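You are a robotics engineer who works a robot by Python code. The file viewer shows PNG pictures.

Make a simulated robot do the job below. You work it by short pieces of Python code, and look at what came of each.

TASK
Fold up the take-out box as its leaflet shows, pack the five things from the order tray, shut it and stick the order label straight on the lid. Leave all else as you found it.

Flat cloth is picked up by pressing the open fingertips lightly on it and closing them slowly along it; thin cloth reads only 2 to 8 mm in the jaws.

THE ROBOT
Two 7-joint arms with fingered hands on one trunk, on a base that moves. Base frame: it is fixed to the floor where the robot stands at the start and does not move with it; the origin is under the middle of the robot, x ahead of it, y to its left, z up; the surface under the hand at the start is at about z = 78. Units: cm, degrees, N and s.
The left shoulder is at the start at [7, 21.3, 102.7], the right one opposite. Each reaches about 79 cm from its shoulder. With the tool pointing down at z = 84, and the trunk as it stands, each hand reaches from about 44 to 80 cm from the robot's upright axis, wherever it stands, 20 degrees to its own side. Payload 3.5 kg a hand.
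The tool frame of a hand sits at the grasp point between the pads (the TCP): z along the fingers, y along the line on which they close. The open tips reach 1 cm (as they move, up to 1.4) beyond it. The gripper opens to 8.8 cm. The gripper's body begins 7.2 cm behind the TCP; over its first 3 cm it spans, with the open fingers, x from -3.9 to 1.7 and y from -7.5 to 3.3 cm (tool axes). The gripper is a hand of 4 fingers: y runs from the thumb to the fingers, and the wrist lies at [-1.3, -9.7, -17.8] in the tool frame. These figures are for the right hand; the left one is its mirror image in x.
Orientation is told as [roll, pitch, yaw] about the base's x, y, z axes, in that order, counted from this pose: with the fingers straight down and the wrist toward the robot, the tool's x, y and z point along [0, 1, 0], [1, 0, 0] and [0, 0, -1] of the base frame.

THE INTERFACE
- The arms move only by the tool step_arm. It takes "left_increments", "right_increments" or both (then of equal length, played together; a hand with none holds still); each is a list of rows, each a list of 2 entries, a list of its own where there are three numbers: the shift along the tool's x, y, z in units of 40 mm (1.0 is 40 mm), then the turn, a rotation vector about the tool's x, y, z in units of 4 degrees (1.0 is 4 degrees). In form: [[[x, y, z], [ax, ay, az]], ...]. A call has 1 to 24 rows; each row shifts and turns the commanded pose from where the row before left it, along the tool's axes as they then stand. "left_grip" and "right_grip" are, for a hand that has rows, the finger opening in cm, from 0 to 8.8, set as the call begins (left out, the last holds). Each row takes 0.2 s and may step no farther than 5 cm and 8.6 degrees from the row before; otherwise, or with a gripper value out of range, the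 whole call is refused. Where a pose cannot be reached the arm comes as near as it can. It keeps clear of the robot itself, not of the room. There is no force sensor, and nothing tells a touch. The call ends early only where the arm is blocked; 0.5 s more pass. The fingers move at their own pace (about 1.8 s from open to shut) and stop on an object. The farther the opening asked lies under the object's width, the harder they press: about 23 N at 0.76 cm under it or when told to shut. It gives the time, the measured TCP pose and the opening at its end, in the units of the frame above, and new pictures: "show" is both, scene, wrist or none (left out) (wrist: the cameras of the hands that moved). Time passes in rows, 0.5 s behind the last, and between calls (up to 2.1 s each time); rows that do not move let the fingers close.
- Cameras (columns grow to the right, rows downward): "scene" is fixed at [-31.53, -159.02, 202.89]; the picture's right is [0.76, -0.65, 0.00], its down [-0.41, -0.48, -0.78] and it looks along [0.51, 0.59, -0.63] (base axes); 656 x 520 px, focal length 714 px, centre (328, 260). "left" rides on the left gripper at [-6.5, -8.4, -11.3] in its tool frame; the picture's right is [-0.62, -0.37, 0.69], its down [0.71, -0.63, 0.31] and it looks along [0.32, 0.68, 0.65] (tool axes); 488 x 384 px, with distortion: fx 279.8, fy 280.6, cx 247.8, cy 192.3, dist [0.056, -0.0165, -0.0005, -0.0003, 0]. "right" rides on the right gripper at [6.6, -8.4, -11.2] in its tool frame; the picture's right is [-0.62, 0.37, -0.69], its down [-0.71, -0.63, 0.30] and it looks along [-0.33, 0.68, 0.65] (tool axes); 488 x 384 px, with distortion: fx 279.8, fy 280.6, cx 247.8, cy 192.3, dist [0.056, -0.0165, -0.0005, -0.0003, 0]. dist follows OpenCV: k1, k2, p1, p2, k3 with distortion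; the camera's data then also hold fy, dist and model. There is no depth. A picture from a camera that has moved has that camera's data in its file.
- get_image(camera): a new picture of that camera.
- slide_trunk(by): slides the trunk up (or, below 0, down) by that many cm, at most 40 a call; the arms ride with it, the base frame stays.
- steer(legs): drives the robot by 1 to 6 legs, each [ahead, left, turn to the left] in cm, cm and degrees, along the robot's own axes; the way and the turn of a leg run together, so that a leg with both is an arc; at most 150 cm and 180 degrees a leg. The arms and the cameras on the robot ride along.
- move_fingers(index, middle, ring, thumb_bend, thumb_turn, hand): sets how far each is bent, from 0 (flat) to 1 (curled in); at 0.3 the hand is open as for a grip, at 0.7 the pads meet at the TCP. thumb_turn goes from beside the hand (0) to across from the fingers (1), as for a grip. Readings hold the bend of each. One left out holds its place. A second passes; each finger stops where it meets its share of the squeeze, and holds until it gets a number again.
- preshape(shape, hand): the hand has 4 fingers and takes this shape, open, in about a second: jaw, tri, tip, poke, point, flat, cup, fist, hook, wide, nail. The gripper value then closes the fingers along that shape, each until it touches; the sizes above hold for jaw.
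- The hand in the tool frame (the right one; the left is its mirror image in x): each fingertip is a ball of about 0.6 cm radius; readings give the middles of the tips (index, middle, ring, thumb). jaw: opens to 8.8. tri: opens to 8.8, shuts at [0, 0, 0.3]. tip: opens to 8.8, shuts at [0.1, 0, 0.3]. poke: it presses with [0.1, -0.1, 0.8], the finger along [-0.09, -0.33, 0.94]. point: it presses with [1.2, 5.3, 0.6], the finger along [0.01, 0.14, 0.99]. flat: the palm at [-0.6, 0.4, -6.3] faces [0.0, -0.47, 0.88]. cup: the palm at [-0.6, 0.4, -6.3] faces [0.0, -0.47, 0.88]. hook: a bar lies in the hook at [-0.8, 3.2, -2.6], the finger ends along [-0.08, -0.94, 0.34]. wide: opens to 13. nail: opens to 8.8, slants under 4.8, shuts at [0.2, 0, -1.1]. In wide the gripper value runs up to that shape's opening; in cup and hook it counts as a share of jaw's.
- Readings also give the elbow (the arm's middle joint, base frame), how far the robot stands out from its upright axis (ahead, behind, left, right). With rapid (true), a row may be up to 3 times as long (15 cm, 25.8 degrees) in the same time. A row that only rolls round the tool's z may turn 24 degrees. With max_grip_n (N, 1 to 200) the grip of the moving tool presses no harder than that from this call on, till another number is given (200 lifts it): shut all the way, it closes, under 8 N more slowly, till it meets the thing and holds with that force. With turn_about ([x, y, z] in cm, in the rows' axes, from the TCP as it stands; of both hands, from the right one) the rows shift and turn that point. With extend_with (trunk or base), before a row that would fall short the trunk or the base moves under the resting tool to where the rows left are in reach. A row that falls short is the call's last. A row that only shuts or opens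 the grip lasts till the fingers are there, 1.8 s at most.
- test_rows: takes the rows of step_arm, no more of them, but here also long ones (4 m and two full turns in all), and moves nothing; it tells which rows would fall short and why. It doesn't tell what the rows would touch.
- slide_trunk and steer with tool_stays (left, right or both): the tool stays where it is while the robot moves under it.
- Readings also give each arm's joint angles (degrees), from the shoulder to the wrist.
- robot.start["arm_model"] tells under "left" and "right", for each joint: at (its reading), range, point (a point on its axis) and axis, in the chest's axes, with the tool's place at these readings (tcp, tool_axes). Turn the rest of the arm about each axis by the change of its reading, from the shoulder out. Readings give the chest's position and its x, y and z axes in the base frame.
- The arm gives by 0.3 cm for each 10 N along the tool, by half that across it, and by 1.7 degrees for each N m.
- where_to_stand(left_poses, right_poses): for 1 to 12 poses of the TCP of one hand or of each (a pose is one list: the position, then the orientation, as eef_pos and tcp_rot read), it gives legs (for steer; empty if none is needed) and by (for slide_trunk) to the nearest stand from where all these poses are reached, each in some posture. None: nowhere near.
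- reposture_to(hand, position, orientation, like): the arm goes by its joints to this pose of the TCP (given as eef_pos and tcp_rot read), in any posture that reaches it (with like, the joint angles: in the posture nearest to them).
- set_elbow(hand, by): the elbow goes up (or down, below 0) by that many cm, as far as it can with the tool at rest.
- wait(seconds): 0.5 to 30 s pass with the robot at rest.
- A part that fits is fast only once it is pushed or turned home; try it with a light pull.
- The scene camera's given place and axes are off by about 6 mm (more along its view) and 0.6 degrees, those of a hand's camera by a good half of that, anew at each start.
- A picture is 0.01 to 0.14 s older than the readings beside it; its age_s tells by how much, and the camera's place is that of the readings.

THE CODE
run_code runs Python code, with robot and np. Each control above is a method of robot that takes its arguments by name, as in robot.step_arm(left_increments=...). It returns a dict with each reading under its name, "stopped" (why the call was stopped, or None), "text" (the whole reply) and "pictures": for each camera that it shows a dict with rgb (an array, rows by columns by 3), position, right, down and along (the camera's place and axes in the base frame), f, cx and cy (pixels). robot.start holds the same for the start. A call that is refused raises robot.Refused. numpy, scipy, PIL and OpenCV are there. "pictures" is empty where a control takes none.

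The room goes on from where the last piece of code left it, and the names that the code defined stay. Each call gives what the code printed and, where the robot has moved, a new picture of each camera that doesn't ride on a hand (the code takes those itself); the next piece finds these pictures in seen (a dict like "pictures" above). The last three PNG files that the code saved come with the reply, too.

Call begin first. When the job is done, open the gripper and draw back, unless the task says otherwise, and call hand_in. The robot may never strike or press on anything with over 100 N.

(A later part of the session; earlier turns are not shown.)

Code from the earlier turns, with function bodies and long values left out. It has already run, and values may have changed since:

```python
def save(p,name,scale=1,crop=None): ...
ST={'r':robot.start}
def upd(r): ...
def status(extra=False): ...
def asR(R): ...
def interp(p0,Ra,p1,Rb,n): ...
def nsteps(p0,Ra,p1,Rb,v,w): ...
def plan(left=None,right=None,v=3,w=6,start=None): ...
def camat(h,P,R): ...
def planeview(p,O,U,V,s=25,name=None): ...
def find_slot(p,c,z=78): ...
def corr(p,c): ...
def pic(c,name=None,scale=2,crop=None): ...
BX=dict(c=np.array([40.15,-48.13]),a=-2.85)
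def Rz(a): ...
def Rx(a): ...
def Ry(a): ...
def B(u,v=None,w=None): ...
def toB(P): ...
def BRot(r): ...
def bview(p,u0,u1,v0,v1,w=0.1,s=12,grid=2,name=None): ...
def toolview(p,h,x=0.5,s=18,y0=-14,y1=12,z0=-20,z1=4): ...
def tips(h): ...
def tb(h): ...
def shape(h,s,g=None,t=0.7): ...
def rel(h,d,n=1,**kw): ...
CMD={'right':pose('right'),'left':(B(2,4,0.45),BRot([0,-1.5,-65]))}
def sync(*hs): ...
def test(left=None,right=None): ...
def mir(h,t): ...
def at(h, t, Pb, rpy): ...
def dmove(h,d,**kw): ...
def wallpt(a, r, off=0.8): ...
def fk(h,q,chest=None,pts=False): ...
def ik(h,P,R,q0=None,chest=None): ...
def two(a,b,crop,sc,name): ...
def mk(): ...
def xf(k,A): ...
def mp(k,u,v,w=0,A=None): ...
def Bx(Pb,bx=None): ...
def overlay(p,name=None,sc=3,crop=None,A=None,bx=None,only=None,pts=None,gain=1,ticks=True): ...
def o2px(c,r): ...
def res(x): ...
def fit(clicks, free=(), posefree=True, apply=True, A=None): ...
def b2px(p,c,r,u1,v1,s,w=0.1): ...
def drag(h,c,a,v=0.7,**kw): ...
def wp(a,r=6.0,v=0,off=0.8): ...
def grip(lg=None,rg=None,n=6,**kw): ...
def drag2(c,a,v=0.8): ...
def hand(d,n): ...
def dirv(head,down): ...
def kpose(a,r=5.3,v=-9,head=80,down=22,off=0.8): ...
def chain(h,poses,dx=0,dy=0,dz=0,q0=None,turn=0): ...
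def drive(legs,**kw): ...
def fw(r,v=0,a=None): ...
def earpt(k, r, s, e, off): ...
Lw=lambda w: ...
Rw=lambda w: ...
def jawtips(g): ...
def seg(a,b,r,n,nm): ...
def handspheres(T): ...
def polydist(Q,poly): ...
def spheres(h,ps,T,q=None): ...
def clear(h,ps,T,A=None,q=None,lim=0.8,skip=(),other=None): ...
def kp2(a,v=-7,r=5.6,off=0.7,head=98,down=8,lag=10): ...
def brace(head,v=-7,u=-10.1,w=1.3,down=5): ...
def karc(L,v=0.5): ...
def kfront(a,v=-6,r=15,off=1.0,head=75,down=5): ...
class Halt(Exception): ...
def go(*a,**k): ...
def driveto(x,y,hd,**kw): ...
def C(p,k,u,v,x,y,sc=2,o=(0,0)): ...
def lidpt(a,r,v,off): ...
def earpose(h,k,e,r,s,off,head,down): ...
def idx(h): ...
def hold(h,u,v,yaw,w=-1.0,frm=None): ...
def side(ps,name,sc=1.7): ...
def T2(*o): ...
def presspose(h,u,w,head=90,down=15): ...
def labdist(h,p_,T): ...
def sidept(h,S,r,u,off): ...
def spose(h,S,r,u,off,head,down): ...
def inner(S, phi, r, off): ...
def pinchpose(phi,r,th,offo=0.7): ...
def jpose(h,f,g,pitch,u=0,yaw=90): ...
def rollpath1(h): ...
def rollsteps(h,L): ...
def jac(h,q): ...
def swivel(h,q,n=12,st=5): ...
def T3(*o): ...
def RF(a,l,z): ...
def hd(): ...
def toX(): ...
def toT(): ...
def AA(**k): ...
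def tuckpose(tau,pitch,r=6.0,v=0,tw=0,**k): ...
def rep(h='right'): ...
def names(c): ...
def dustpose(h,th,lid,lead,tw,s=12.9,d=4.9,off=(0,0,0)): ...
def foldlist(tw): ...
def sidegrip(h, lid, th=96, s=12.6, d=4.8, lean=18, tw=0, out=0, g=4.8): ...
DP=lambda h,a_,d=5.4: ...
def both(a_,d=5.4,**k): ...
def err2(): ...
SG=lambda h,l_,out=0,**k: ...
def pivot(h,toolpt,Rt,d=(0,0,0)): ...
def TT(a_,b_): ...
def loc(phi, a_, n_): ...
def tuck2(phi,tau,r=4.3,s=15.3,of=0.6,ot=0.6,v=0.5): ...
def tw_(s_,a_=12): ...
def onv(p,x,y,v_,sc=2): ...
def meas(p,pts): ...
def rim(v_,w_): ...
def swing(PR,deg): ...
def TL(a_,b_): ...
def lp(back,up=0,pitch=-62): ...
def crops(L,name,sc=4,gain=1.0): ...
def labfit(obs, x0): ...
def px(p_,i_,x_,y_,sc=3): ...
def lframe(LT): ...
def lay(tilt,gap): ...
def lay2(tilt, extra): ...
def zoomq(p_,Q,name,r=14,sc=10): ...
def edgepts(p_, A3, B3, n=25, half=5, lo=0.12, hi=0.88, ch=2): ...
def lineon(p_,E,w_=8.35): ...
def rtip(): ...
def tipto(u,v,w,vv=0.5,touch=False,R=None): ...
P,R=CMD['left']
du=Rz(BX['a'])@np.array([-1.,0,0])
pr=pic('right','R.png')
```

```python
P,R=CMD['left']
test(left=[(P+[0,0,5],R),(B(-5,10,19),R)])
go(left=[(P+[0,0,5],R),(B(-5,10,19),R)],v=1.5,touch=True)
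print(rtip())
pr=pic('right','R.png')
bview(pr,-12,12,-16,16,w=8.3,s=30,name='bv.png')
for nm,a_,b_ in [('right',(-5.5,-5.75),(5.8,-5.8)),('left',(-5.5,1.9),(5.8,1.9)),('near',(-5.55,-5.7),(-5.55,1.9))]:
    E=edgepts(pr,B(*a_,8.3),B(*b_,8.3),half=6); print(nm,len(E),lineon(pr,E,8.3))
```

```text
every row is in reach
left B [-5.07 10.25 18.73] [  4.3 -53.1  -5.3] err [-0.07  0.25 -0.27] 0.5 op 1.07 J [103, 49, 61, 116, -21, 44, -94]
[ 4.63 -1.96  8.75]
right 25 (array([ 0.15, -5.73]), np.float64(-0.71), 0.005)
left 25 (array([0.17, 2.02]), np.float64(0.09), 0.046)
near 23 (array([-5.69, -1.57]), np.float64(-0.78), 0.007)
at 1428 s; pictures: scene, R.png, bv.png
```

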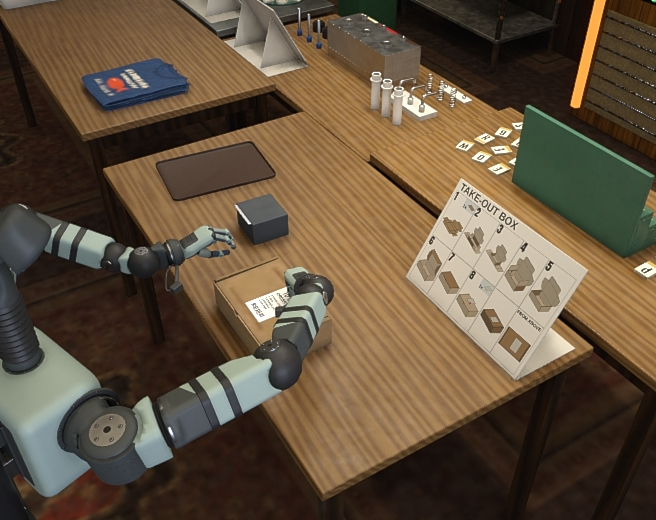

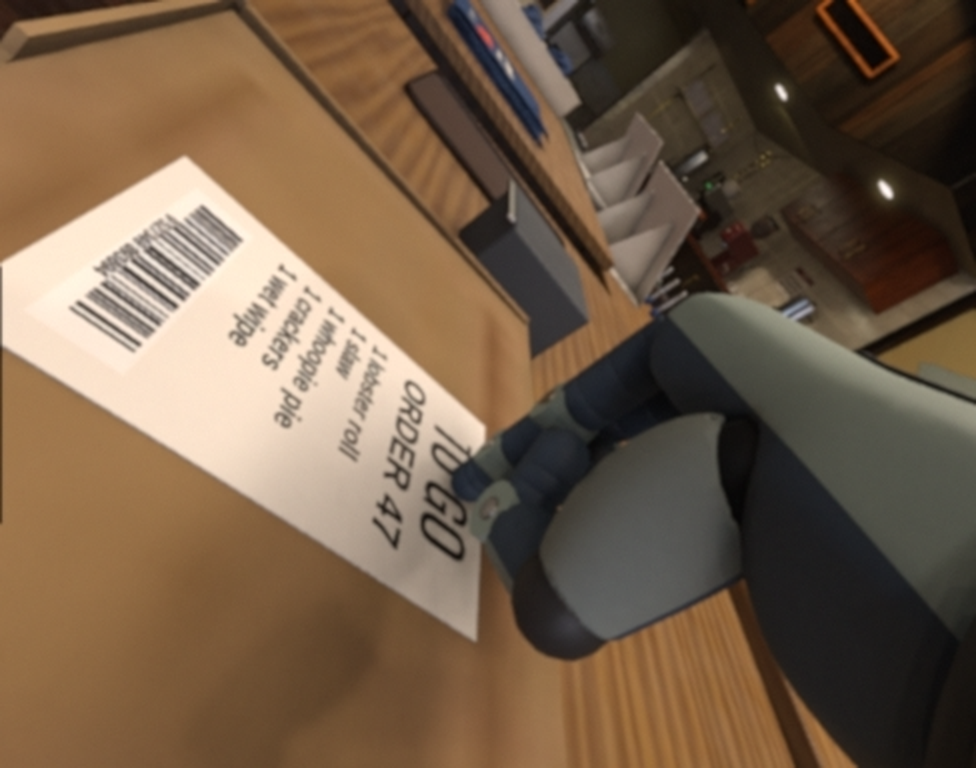

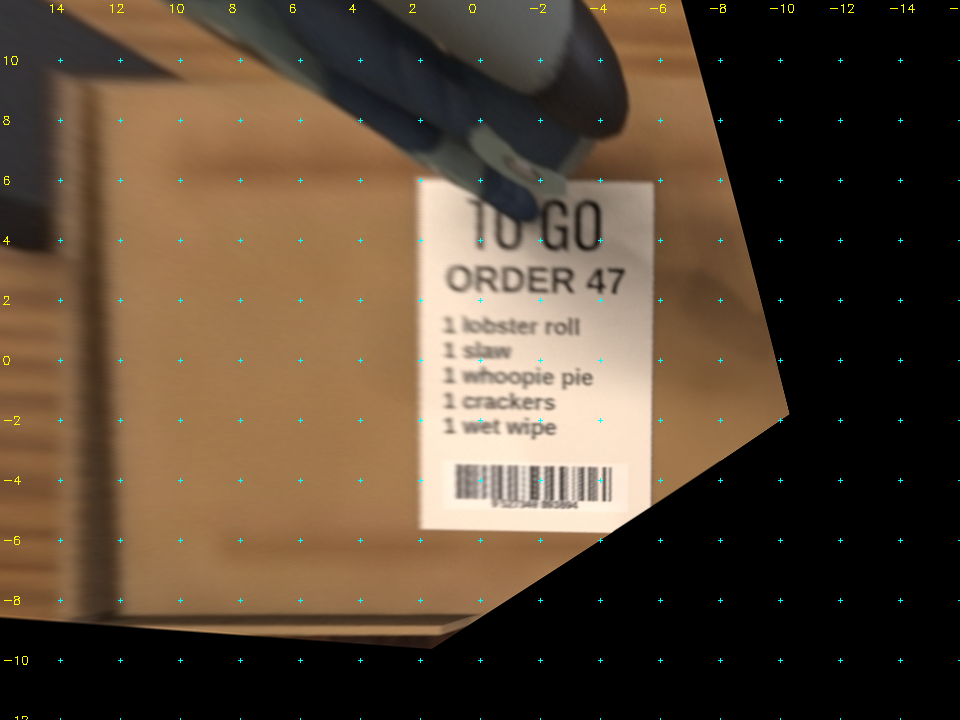

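```python
tipto(4.5,-1.95,8.35,touch=True); print(np.round(ST['r']['right_fingertips'][0],2))
upd(robot.wait(seconds=1.0))
tipto(4.5,-1.95,10.2,vv=0.6,touch=True)
tipto(0.1,-1.9,10.0,vv=1.0,touch=True)
for w_ in (9.0,8.7,8.45,8.2):
    tipto(0.1,-1.9,w_,vv=0.3,touch=True); print('   ',np.round(ST['r']['right_fingertips'][0],2))
upd(robot.wait(seconds=1.5))
pr=pic('right','R.png'); pl=pic('left','L.png')
```

```text
cmd (4.5, -1.95, 8.35) tip [ 4.63 -1.96  8.71] Lthumb [-5.73 10.17 17.88] Lidx [-4.34  9.5  19.57]
[0.06 0.22 0.31]
cmd (4.5, -1.95, 10.2) tip [ 4.38 -2.09  9.96] Lthumb [-5.68 10.21 17.83] Lidx [-4.3   9.54 19.52]
cmd (0.1, -1.9, 10.0) tip [ 0.15 -2.    9.83] Lthumb [-5.63 10.19 17.75] Lidx [-4.24  9.52 19.44]
cmd (0.1, -1.9, 9.0) tip [ 0.13 -1.91  8.81] Lthumb [-5.64 10.18 17.76] Lidx [-4.25  9.5  19.45]
    [0.22 0.04 0.34]
cmd (0.1, -1.9, 8.7) tip [ 0.08 -1.98  8.51] Lthumb [-5.65 10.18 17.77] Lidx [-4.26  9.5  19.46]
    [0.22 0.04 0.34]
cmd (0.1, -1.9, 8.45) tip [ 0.11 -1.99  8.54] Lthumb [-5.66 10.16 17.78] Lidx [-4.27  9.49 19.47]
    [0.22 0.04 0.34]
cmd (0.1, -1.9, 8.2) tip [ 0.15 -2.06  8.57] Lthumb [-5.55 10.19 17.74] Lidx [-4.16  9.52 19.43]
    [ 0.18 -0.04  0.28]
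at 1438 s; pictures: scene, R.png, L.png
```

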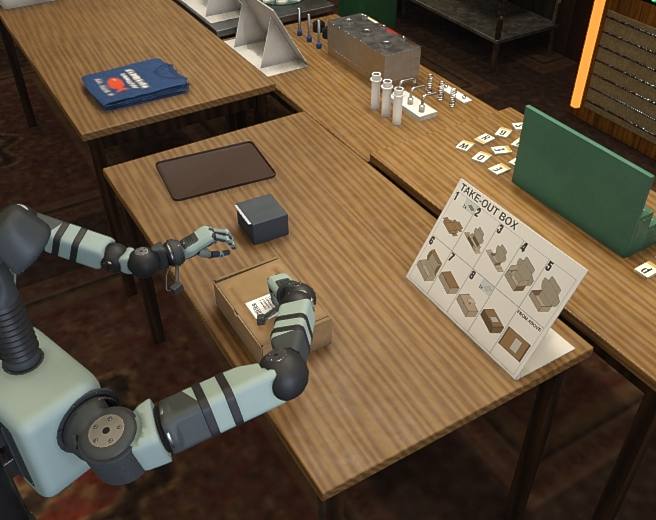

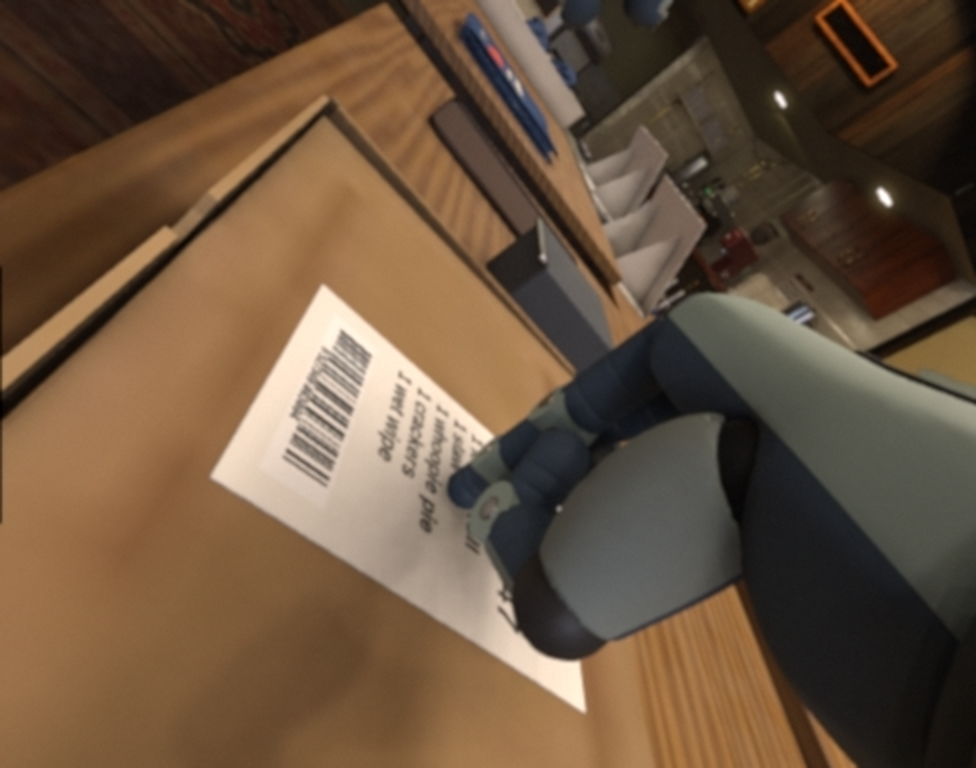

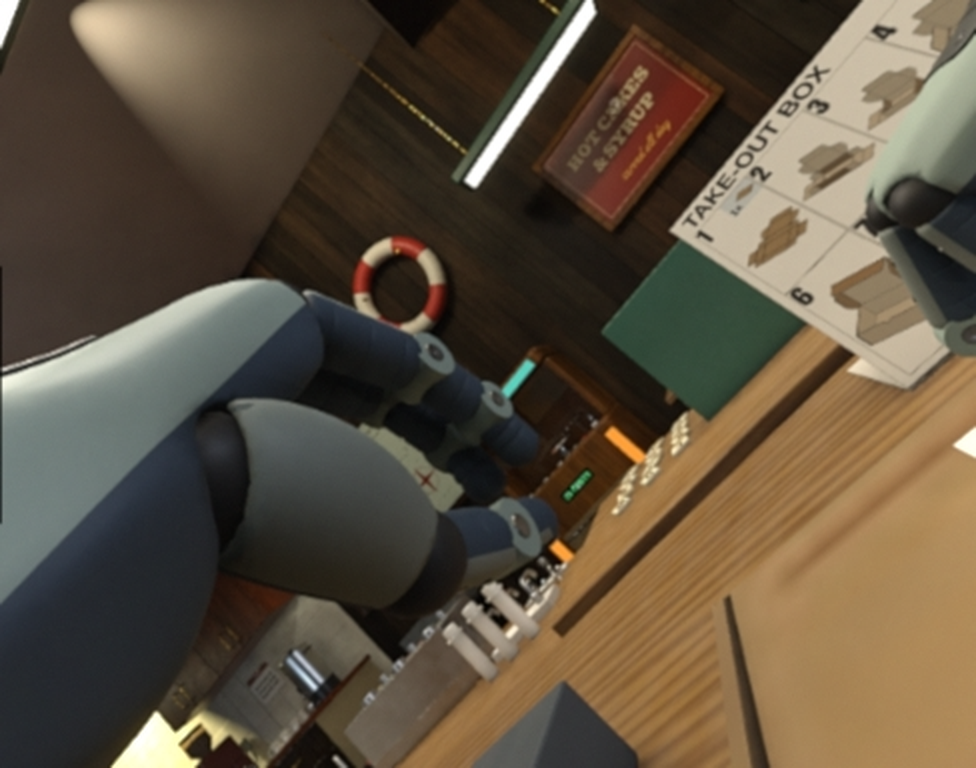

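```python
tipto(0.1,-1.9,8.0,vv=0.3,touch=True); print('   ',np.round(ST['r']['right_fingertips'][0],2))
upd(robot.wait(seconds=1.0))
prev=(0.1,-1.9)
for (u_,v_) in [(-4.0,-1.9),(-4.4,0.8),(-4.4,-4.5)]:
    tipto(*prev,10.0,vv=0.6,touch=True)
    tipto(u_,v_,9.8,vv=1.0,touch=True)
    wc=8.55+0.04*u_
    tipto(u_,v_,wc+0.2,vv=0.4,touch=True)
    tipto(u_,v_,wc-0.4,vv=0.2,touch=True); print('   ',np.round(ST['r']['right_fingertips'][0],2))
    upd(robot.wait(seconds=0.8))
    prev=(u_,v_)
pr=pic('right','R.png')
tipto(*prev,10.5,vv=0.6,touch=True)
pr=pic('right','R2.png')
```

```text
cmd (0.1, -1.9, 8.0) tip [ 0.13 -2.17  8.55] Lthumb [-5.55 10.2  17.74] Lidx [-4.16  9.53 19.43]
    [ 0.17 -0.07  0.16]
cmd (0.1, -1.9, 10.0) tip [ 0.19 -1.97  9.88] Lthumb [-5.53 10.29 17.82] Lidx [-4.15  9.61 19.51]
cmd (-4.0, -1.9, 9.8) tip [-4.09 -2.19  9.89] Lthumb [-5.54 10.27 17.81] Lidx [-4.15  9.6  19.5 ]
cmd (-4.0, -1.9, 8.59) tip [-3.98 -2.2   8.47] Lthumb [-5.54 10.27 17.79] Lidx [-4.14  9.59 19.48]
cmd (-4.0, -1.9, 7.99) tip [-3.91 -2.07  8.52] Lthumb [-5.57 10.23 17.82] Lidx [-4.18  9.56 19.51]
    [0.17 0.03 0.2 ]
cmd (-4.0, -1.9, 10.0) tip [-4.16 -1.94  9.85] Lthumb [-5.42 10.16 17.68] Lidx [-4.03  9.49 19.37]
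cmd (-4.4, 0.8, 9.8) tip [-4.34  0.7   9.72] Lthumb [-5.43 10.18 17.65] Lidx [-4.04  9.51 19.34]
cmd (-4.4, 0.8, 8.574) tip [-4.53  0.69  8.57] Lthumb [-5.41 10.16 17.66] Lidx [-4.02  9.49 19.35]
cmd (-4.4, 0.8, 7.974) tip [-4.41  0.73  8.3 ] Lthumb [-5.52 10.09 17.74] Lidx [-4.13  9.41 19.43]
    [0.27 0.05 0.37]
cmd (-4.4, 0.8, 10.0) tip [-4.42  0.76  9.79] Lthumb [-5.51 10.28 17.8 ] Lidx [-4.12  9.61 19.49]
cmd (-4.4, -4.5, 9.8) tip [-4.49 -4.6   9.75] Lthumb [-5.51 10.24 17.78] Lidx [-4.12  9.57 19.47]
cmd (-4.4, -4.5, 8.574) tip [-4.53 -4.54  8.41] Lthumb [-5.5  10.25 17.77] Lidx [-4.11  9.58 19.46]
cmd (-4.4, -4.5, 7.974) tip [-4.48 -4.55  8.46] Lthumb [-5.56 10.12 17.71] Lidx [-4.17  9.45 19.4 ]
    [0.27 0.05 0.37]
cmd (-4.4, -4.5, 10.5) tip [-4.53 -4.65 10.5 ] Lthumb [-5.53 10.16 17.7 ] Lidx [-4.15  9.48 19.39]
at 1457 s; pictures: scene, R.png, R2.png
```

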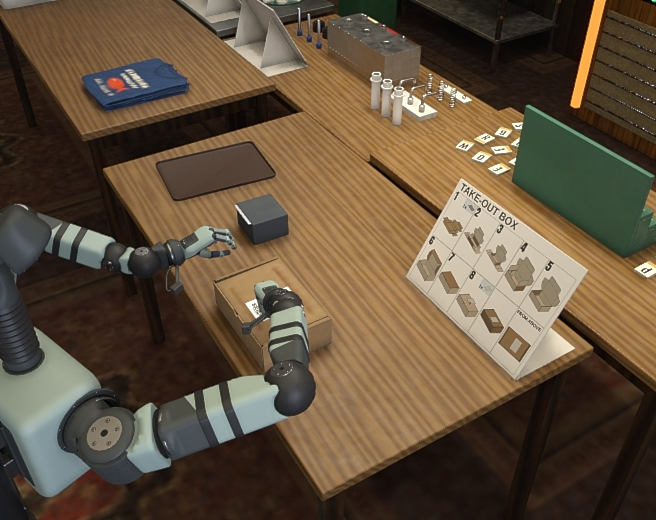

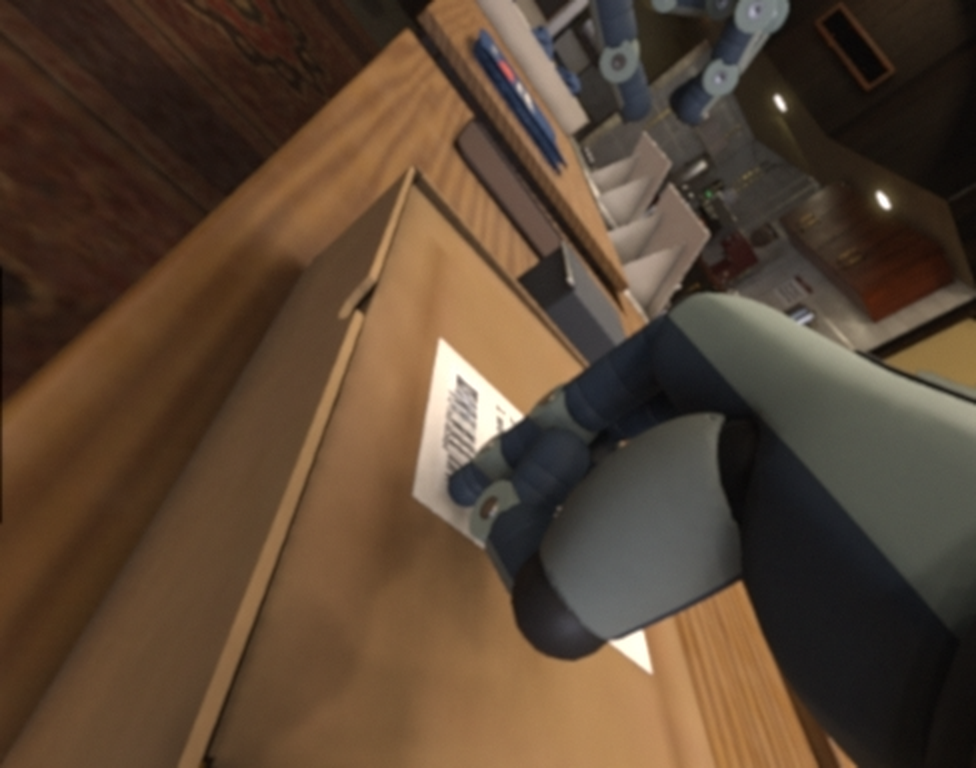

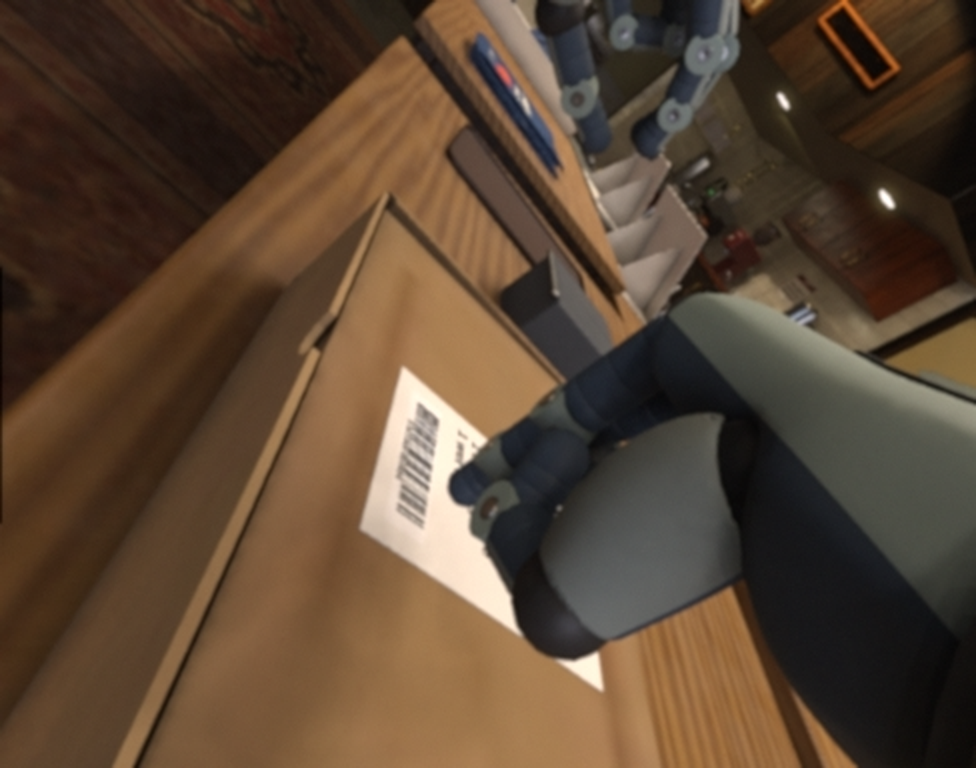

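```python
prev=(-4.4,-4.5)
for (u_,v_) in [(0.1,-4.5),(4.6,-4.5),(4.6,0.8),(0.1,0.8),(0.1,-1.9)]:
    tipto(u_,v_,10.0,vv=1.0,touch=True)
    wc=8.55+0.035*u_
    tipto(u_,v_,wc+0.2,vv=0.4,touch=True)
    tipto(u_,v_,wc-(0.45 if v_!=-1.9 else 0.7),vv=0.2,touch=True); print('   ',np.round(ST['r']['right_fingertips'][0],2))
    upd(robot.wait(seconds=0.8 if v_!=-1.9 else 2.5))
    tipto(u_,v_,10.0,vv=0.6,touch=True)
tipto(3,-4,13,vv=1,touch=True)
pr=pic('right','R.png')
bview(pr,-12,12,-16,16,w=8.2,s=30,name='bv.png')
```

```text
cmd (0.1, -4.5, 10.0) tip [ 0.02 -4.6   9.74] Lthumb [-5.55 10.14 17.69] Lidx [-4.16  9.47 19.38]
cmd (0.1, -4.5, 8.7535) tip [ 0.11 -4.71  8.51] Lthumb [-5.55 10.14 17.69] Lidx [-4.16  9.47 19.38]
cmd (0.1, -4.5, 8.103500000000002) tip [ 0.14 -4.71  8.49] Lthumb [-5.6  10.11 17.72] Lidx [-4.21  9.44 19.41]
    [0.17 0.04 0.32]
cmd (0.1, -4.5, 10.0) tip [ 0.25 -4.64  9.99] Lthumb [-5.54 10.16 17.73] Lidx [-4.14  9.48 19.42]
cmd (4.6, -4.5, 10.0) tip [ 4.68 -4.71  9.91] Lthumb [-5.54 10.15 17.68] Lidx [-4.15  9.48 19.37]
cmd (4.6, -4.5, 8.911) tip [ 4.68 -4.58  8.77] Lthumb [-5.54 10.15 17.68] Lidx [-4.15  9.48 19.37]
cmd (4.6, -4.5, 8.261000000000001) tip [ 4.63 -4.7   8.62] Lthumb [-5.59 10.12 17.72] Lidx [-4.2   9.45 19.41]
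    [0.23 0.12 0.28]
cmd (4.6, -4.5, 10.0) tip [ 4.59 -4.74  9.87] Lthumb [-5.55 10.17 17.7 ] Lidx [-4.16  9.5  19.39]
cmd (4.6, 0.8, 10.0) tip [4.64 0.8  9.99] Lthumb [-5.58 10.33 17.74] Lidx [-4.19  9.66 19.43]
cmd (4.6, 0.8, 8.911) tip [4.52 0.6  8.85] Lthumb [-5.58 10.31 17.74] Lidx [-4.19  9.64 19.43]
cmd (4.6, 0.8, 8.261000000000001) tip [4.46 0.69 8.78] Lthumb [-5.72 10.09 17.7 ] Lidx [-4.33  9.42 19.39]
    [0.29 0.01 0.25]
cmd (4.6, 0.8, 10.0) tip [4.53 0.59 9.9 ] Lthumb [-5.5  10.22 17.79] Lidx [-4.11  9.55 19.48]
cmd (0.1, 0.8, 10.0) tip [-0.08  0.57 10.16] Lthumb [-5.51 10.19 17.79] Lidx [-4.12  9.52 19.48]
cmd (0.1, 0.8, 8.7535) tip [0.02 0.57 8.85] Lthumb [-5.5  10.19 17.78] Lidx [-4.11  9.52 19.47]
cmd (0.1, 0.8, 8.103500000000002) tip [0.07 0.41 8.55] Lthumb [-5.59 10.15 17.72] Lidx [-4.2   9.48 19.41]
    [ 0.21 -0.07  0.16]
cmd (0.1, 0.8, 10.0) tip [0.2  0.33 9.86] Lthumb [-5.46 10.22 17.73] Lidx [-4.07  9.55 19.42]
cmd (0.1, -1.9, 10.0) tip [ 0.1  -2.28  9.85] Lthumb [-5.46 10.2  17.72] Lidx [-4.07  9.53 19.41]
cmd (0.1, -1.9, 8.7535) tip [ 0.22 -2.28  8.68] Lthumb [-5.45 10.21 17.71] Lidx [-4.06  9.54 19.4 ]
cmd (0.1, -1.9, 7.853500000000001) tip [ 0.11 -2.23  8.68] Lthumb [-5.74 10.18 17.77] Lidx [-4.35  9.51 19.46]
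    [ 0.17 -0.03  0.21]
cmd (0.1, -1.9, 10.0) tip [ 0.15 -2.1  10.13] Lthumb [-5.61 10.14 17.65] Lidx [-4.22  9.47 19.34]
cmd (3, -4, 13) tip [ 3.04 -4.3  13.12] Lthumb [-5.62 10.11 17.63] Lidx [-4.23  9.44 19.32]
at 1488 s; pictures: scene, R.png, bv.png
```

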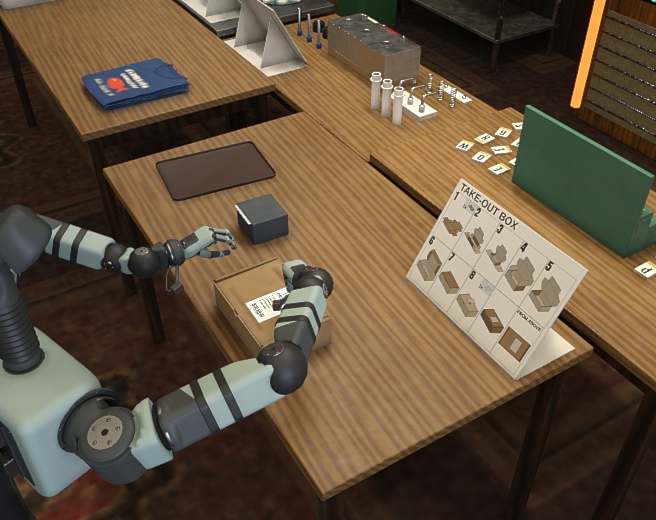

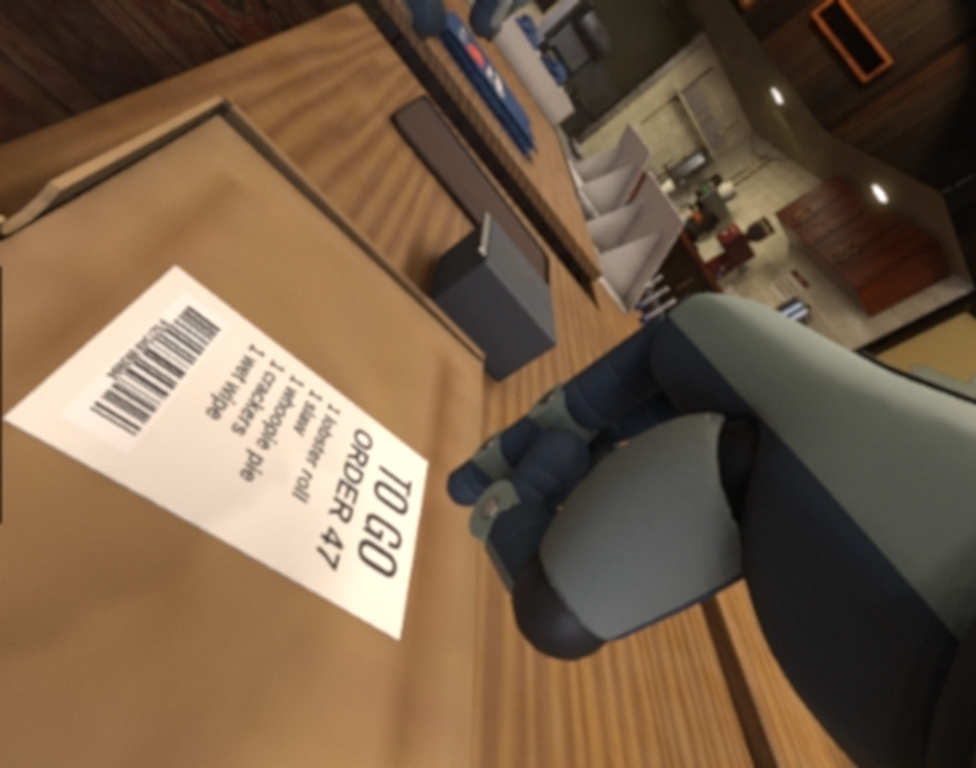

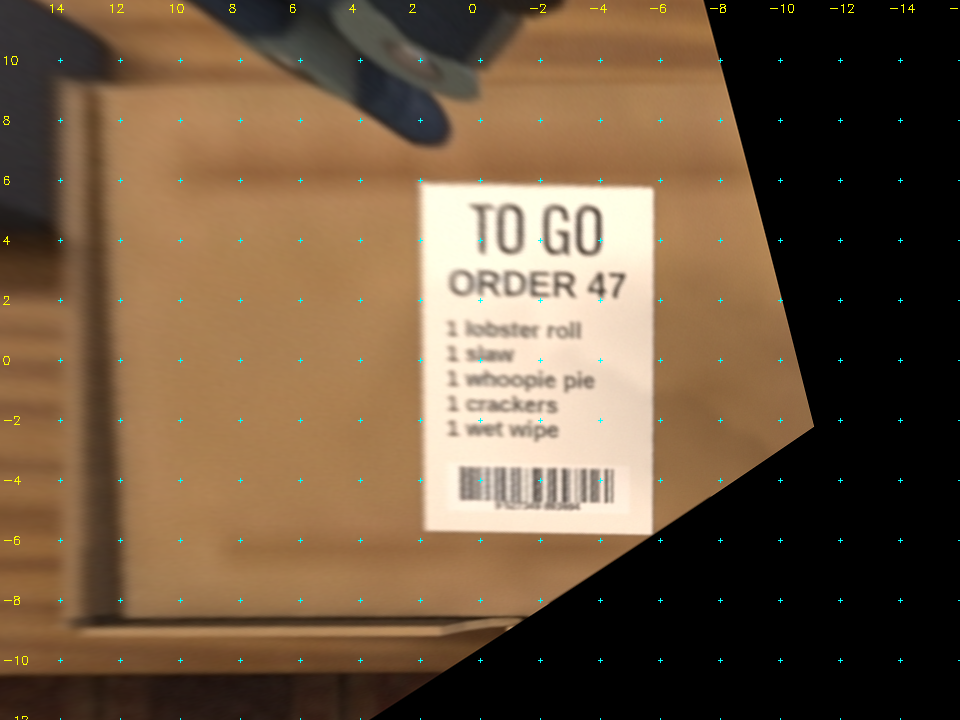

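```python
pA=pr
tipto(0.1,-2.2,10.0,vv=1,touch=True)
tipto(0.1,-2.2,8.7,vv=0.4,touch=True)
tipto(0.1,-2.2,8.3,vv=0.2,touch=True); print('   ',np.round(ST['r']['right_fingertips'][0],2))
p0=pic('right')
tipto(0.1,-1.3,8.3,vv=0.15,touch=True); print('   ',np.round(ST['r']['right_fingertips'][0],2))
p1=pic('right')
tipto(0.1,-1.3,10,vv=0.5,touch=True)
tipto(3,-4,13,vv=1,touch=True)
pB=pic('right','R.png')
bview(pB,-12,12,-16,16,w=8.2,s=30,name='bv.png')
for p_ in (pA,pB):
    print('--')
    for nm,a_,b_ in [('right',(-5.6,-5.75),(5.8,-5.75)),('left',(-5.6,1.9),(5.8,2.0)),('near',(-5.75,-5.7),(-5.65,1.9)),('far',(5.8,-5.7),(5.9,1.9)),('lidleft',(-8,11.9),(8,12.2))]:
        E=edgepts(p_,B(*a_,8.2),B(*b_,8.2),half=6 if nm!='lidleft' else 3); print(nm,len(E),lineon(p_,E,8.2))
```

```text
cmd (0.1, -2.2, 10.0) tip [-0.12 -2.41  9.92] Lthumb [-5.62 10.12 17.63] Lidx [-4.23  9.45 19.32]
cmd (0.1, -2.2, 8.7) tip [-0.02 -2.27  8.67] Lthumb [-5.62 10.11 17.63] Lidx [-4.23  9.44 19.32]
cmd (0.1, -2.2, 8.3) tip [ 0.01 -2.45  8.56] Lthumb [-5.68 10.14 17.85] Lidx [-4.28  9.47 19.54]
    [ 0.17 -0.01  0.27]
cmd (0.1, -1.3, 8.3) tip [ 0.07 -1.56  8.69] Lthumb [-5.66 10.12 17.83] Lidx [-4.27  9.45 19.52]
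    [0.2  0.07 0.25]
cmd (0.1, -1.3, 10) tip [ 0.   -1.42 10.13] Lthumb [-5.54 10.2  17.81] Lidx [-4.15  9.53 19.5 ]
cmd (3, -4, 13) tip [ 3.   -4.22 13.12] Lthumb [-5.55 10.16 17.81] Lidx [-4.15  9.49 19.5 ]
--
right 25 (array([ 0.1 , -5.76]), np.float64(-0.2), 0.004)
left 25 (array([0.1 , 1.92]), np.float64(0.62), 0.004)
near 25 (array([-5.75, -1.88]), np.float64(-1.01), 0.001)
far 25 (array([ 5.83, -1.91]), np.float64(-0.87), 0.014)
lidleft 25 (array([ 0.05, 12.26]), np.float64(2.89), 0.018)
--
right 25 (array([ 0.09, -5.78]), np.float64(-0.33), 0.004)
left 25 (array([0.1 , 1.93]), np.float64(0.56), 0.003)
near 25 (array([-5.68, -1.91]), np.float64(-1.18), 0.002)
far 25 (array([ 5.86, -1.9 ]), np.float64(0.45), 0.107)
lidleft 25 (array([ 0.06, 12.31]), np.float64(3.02), 0.02)
at 1495 s; pictures: scene, R.png, bv.png
```

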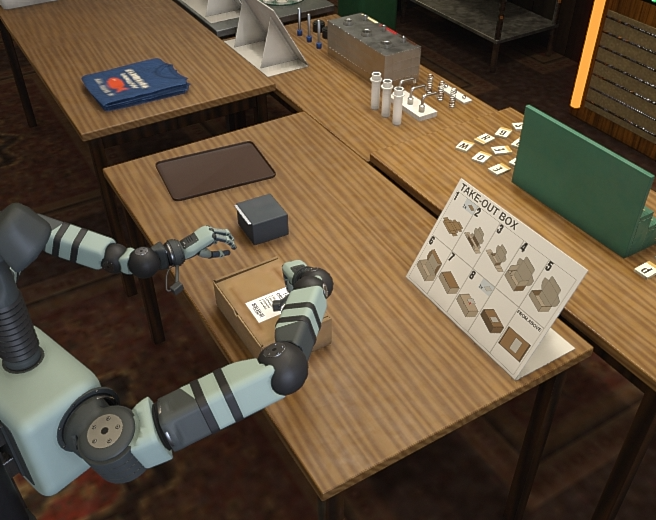

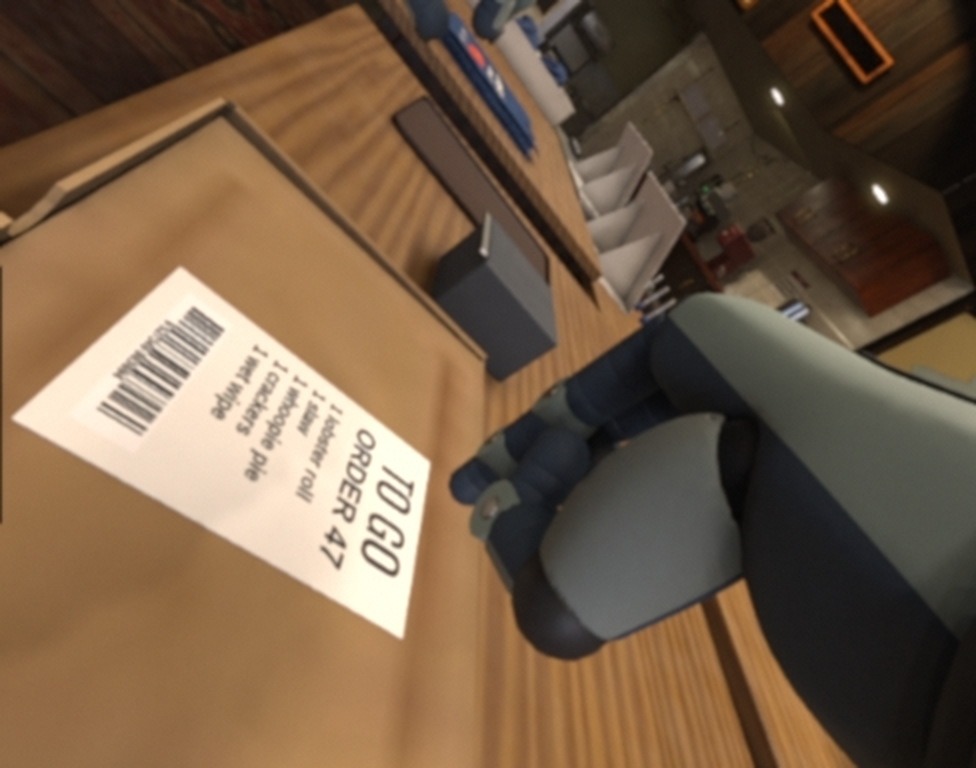

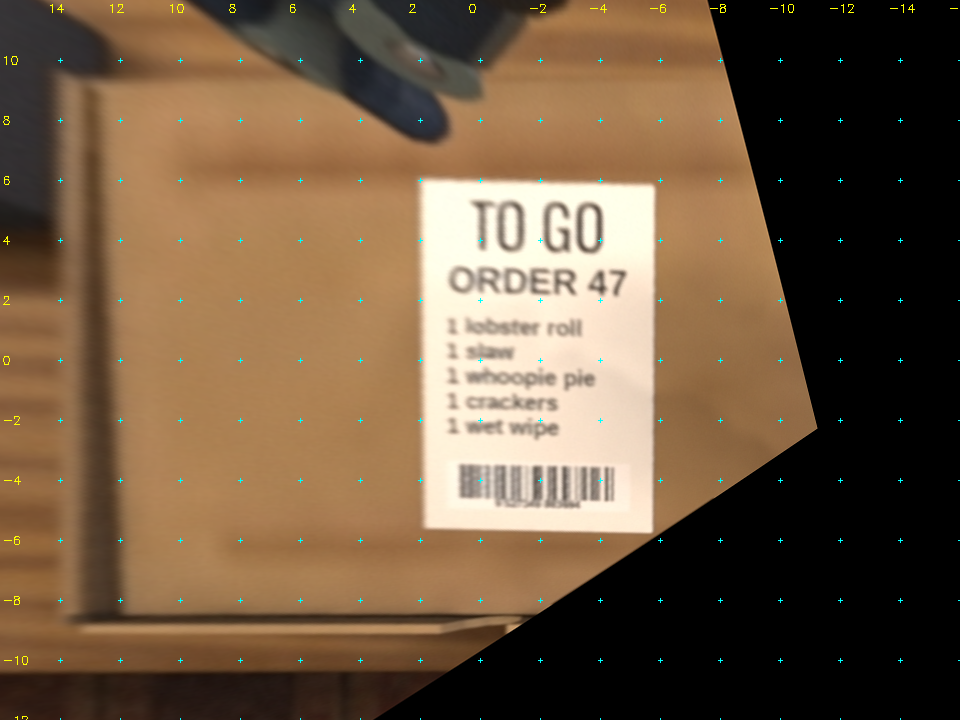

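```python
tg=[(B(6,-6,20),BRot([0,-10,78])),(B(11,-7,24),BRot([0,10,75]))]
if test(right=tg):
    go(right=tg,v=2,w=4)
pr=pic('right','R.png')
bview(pr,-12,12,-16,16,w=8.15,s=30,name='bv.png')
for nm,a_,b_,h_ in [('right',(-5.6,-5.75),(5.8,-5.75),5),('left',(-5.6,1.9),(5.8,2.0),5),('near',(-5.75,-5.7),(-5.65,1.9),5),('far',(5.8,-5.7),(5.9,1.9),5),('lidleft',(-8,12.2),(8,12.2),4),('lidright',(-8,-12.3),(8,-12.3),4),('front',(-8.6,-11),(-8.6,11),4)]:
    E=edgepts(pr,B(*a_,8.15),B(*b_,8.15),half=h_)
    if len(E)>3: print(nm,len(E),lineon(pr,E,8.15))
```

```text
right hand would fall short: row 2 (row 2: the arm is stretched; short by 3.2 cm and 10.0 degrees; no clear posture reaches the last pose from here; it does with the base 10.0 cm ahead and 0.0 to the left; it does with the tool turned by [11.0, -28.0, 4.0] degrees about the base axes; with extend_with the robot looks for a place from which the rows are in reach)
right 25 (array([ 0.1 , -5.74]), np.float64(-0.34), 0.005)
left 25 (array([0.11, 2.  ]), np.float64(0.59), 0.004)
near 25 (array([-5.68, -1.91]), np.float64(-1.18), 0.002)
far 25 (array([ 5.96, -1.85]), np.float64(-0.24), 0.062)
lidleft 25 (array([ 0.07, 12.46]), np.float64(3.76), 0.031)
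front 15 (array([-8.6 ,  3.48]), np.float64(1.25), 0.013)
at 1495 s; pictures: scene, R.png, bv.png
```

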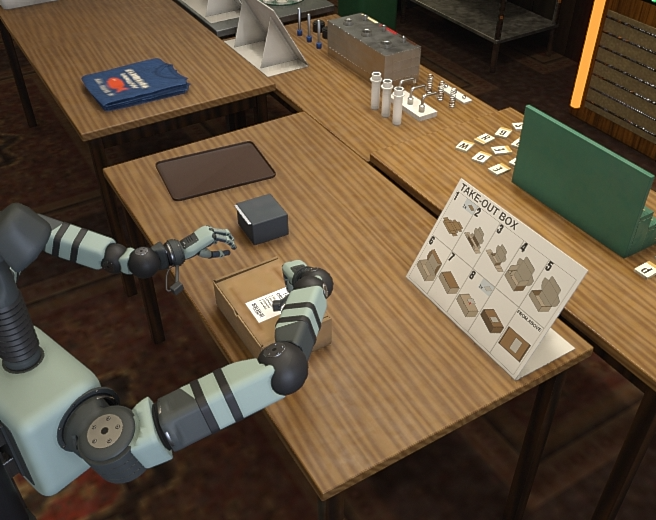

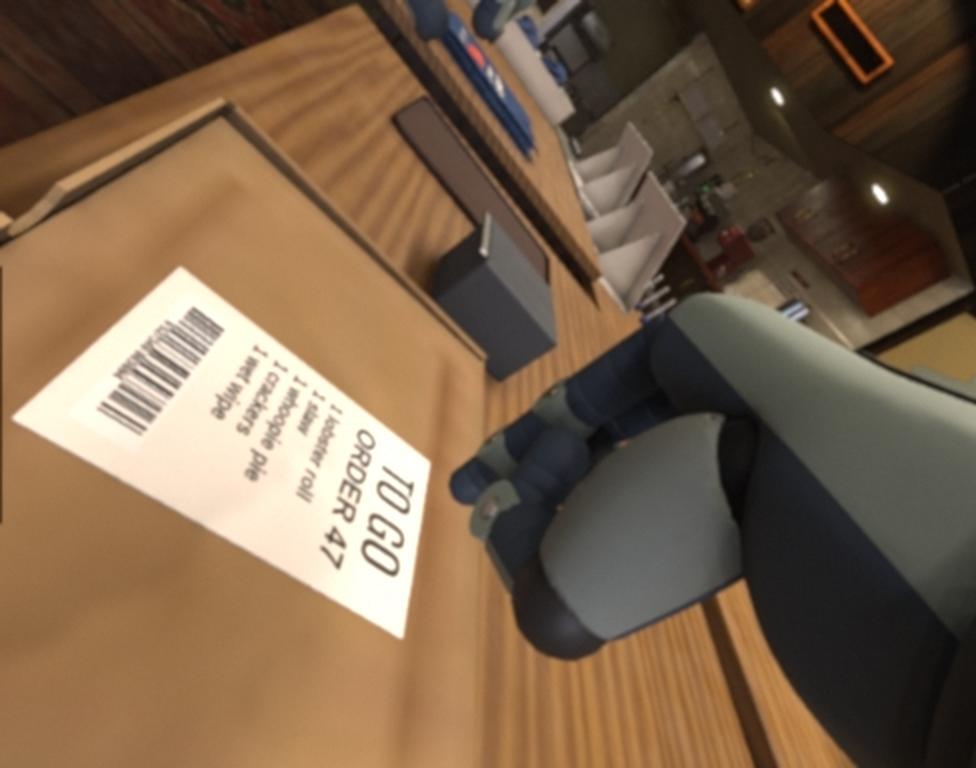

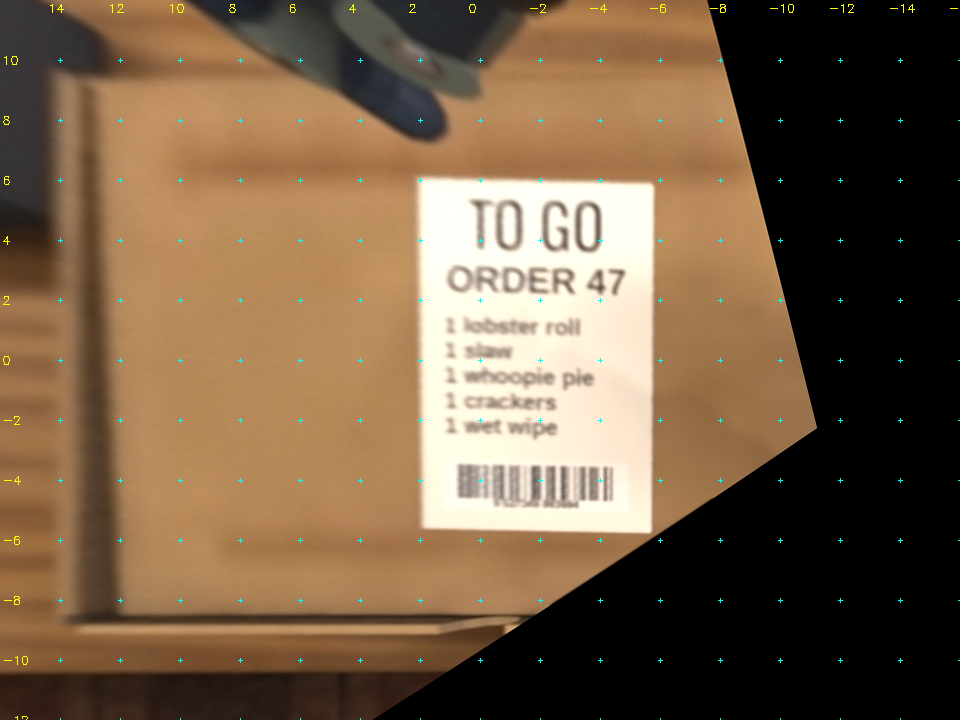

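```python
for tg in ([(B(4,-6,19),BRot([0,-12,76])),(B(5,-10,24),BRot([0,0,60]))],[(B(4,-6,19),BRot([0,-12,76])),(B(6,-13,21),BRot([0,-8,72]))]):
    if test(right=tg):
        go(right=tg,v=2,w=4); break
pr=pic('right','R.png')
bview(pr,-12,12,-16,16,w=8.15,s=30,name='bv.png')
```

```text
every row is in reach
right B [  4.84 -10.05  23.93] [ 0.  0. 60.] err [-0.16 -0.05 -0.07] 0.0 op 0.0 J [126, 19, 57, 57, 48, -38, -74]
at 1498 s; pictures: scene, R.png, bv.png
```

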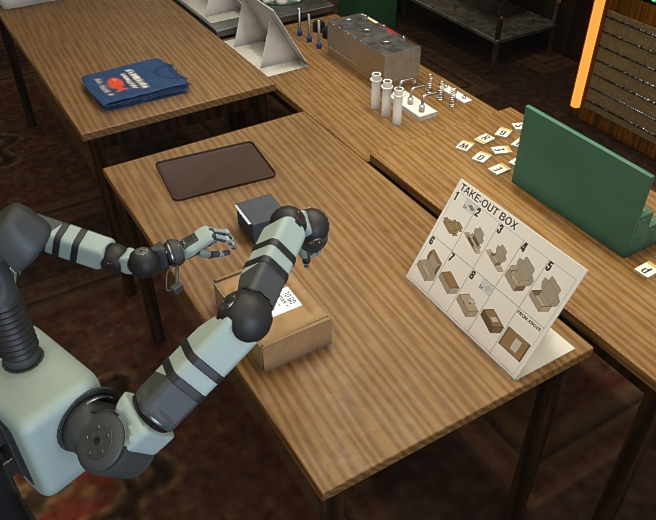

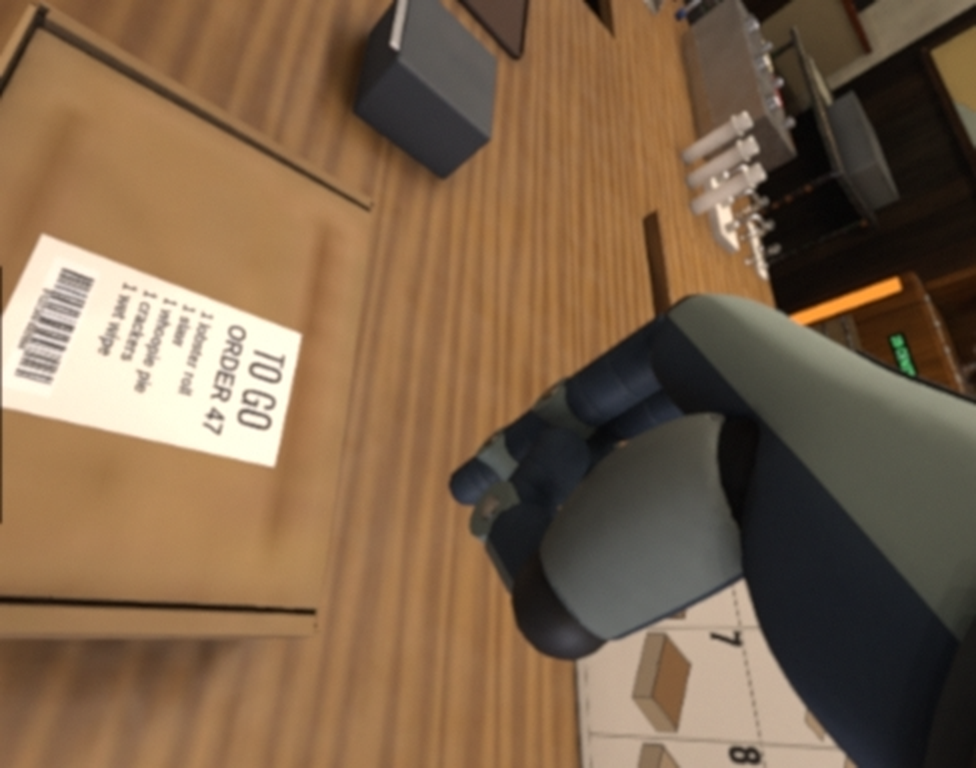

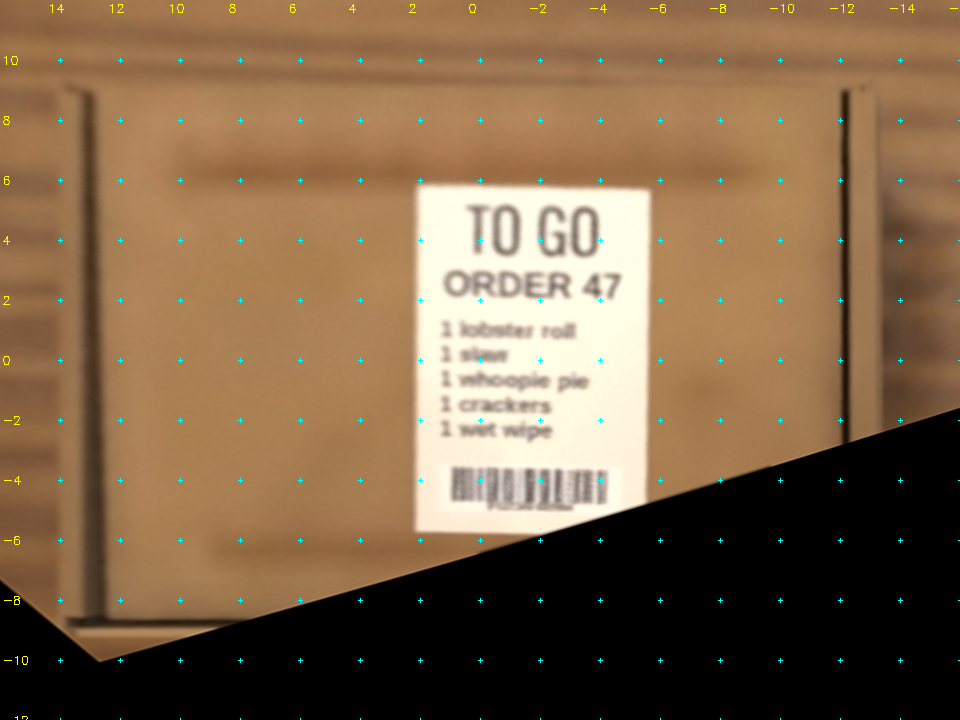

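```python
upd(robot.slide_trunk(by=8)); sync()
shape('right','jaw',8.8); shape('left','jaw',8.8)
grip(lg=8.8,rg=8.8,n=3,max_grip_n=200)
drive([[-16,0,0]]); sync()
upd(robot.wait(seconds=5))
status()
ps=pic('scene'); save(ps,'S.png',5,(190,180,390,390))
pr=pic('right','R.png'); pl=pic('left','L.png')
```

```text
open 8.05 8.16 None
[-37.8, -64.52, 9.2] None
l [21.11, -44.97, 105.11] [4.3, -53.1, -14.7] op 8.05 J [101.8, 49.4, 62.6, 115.7, -21.1, 43.7, -94.2] el [-17.61, -18.64, 115.62]
r [27.51, -66.49, 110.14] [-0.1, 0.0, 50.8] op 8.16 J [126.1, 18.6, 58.4, 56.1, 49.2, -37.9, -75.7] el [-2.43, -87.55, 128.2]
t 1511.9 base [-37.8, -64.52, 9.2] chest [-37.47, -64.46, 112.58] stopped None
at 1513 s; pictures: scene, S.png, R.png, L.png
```

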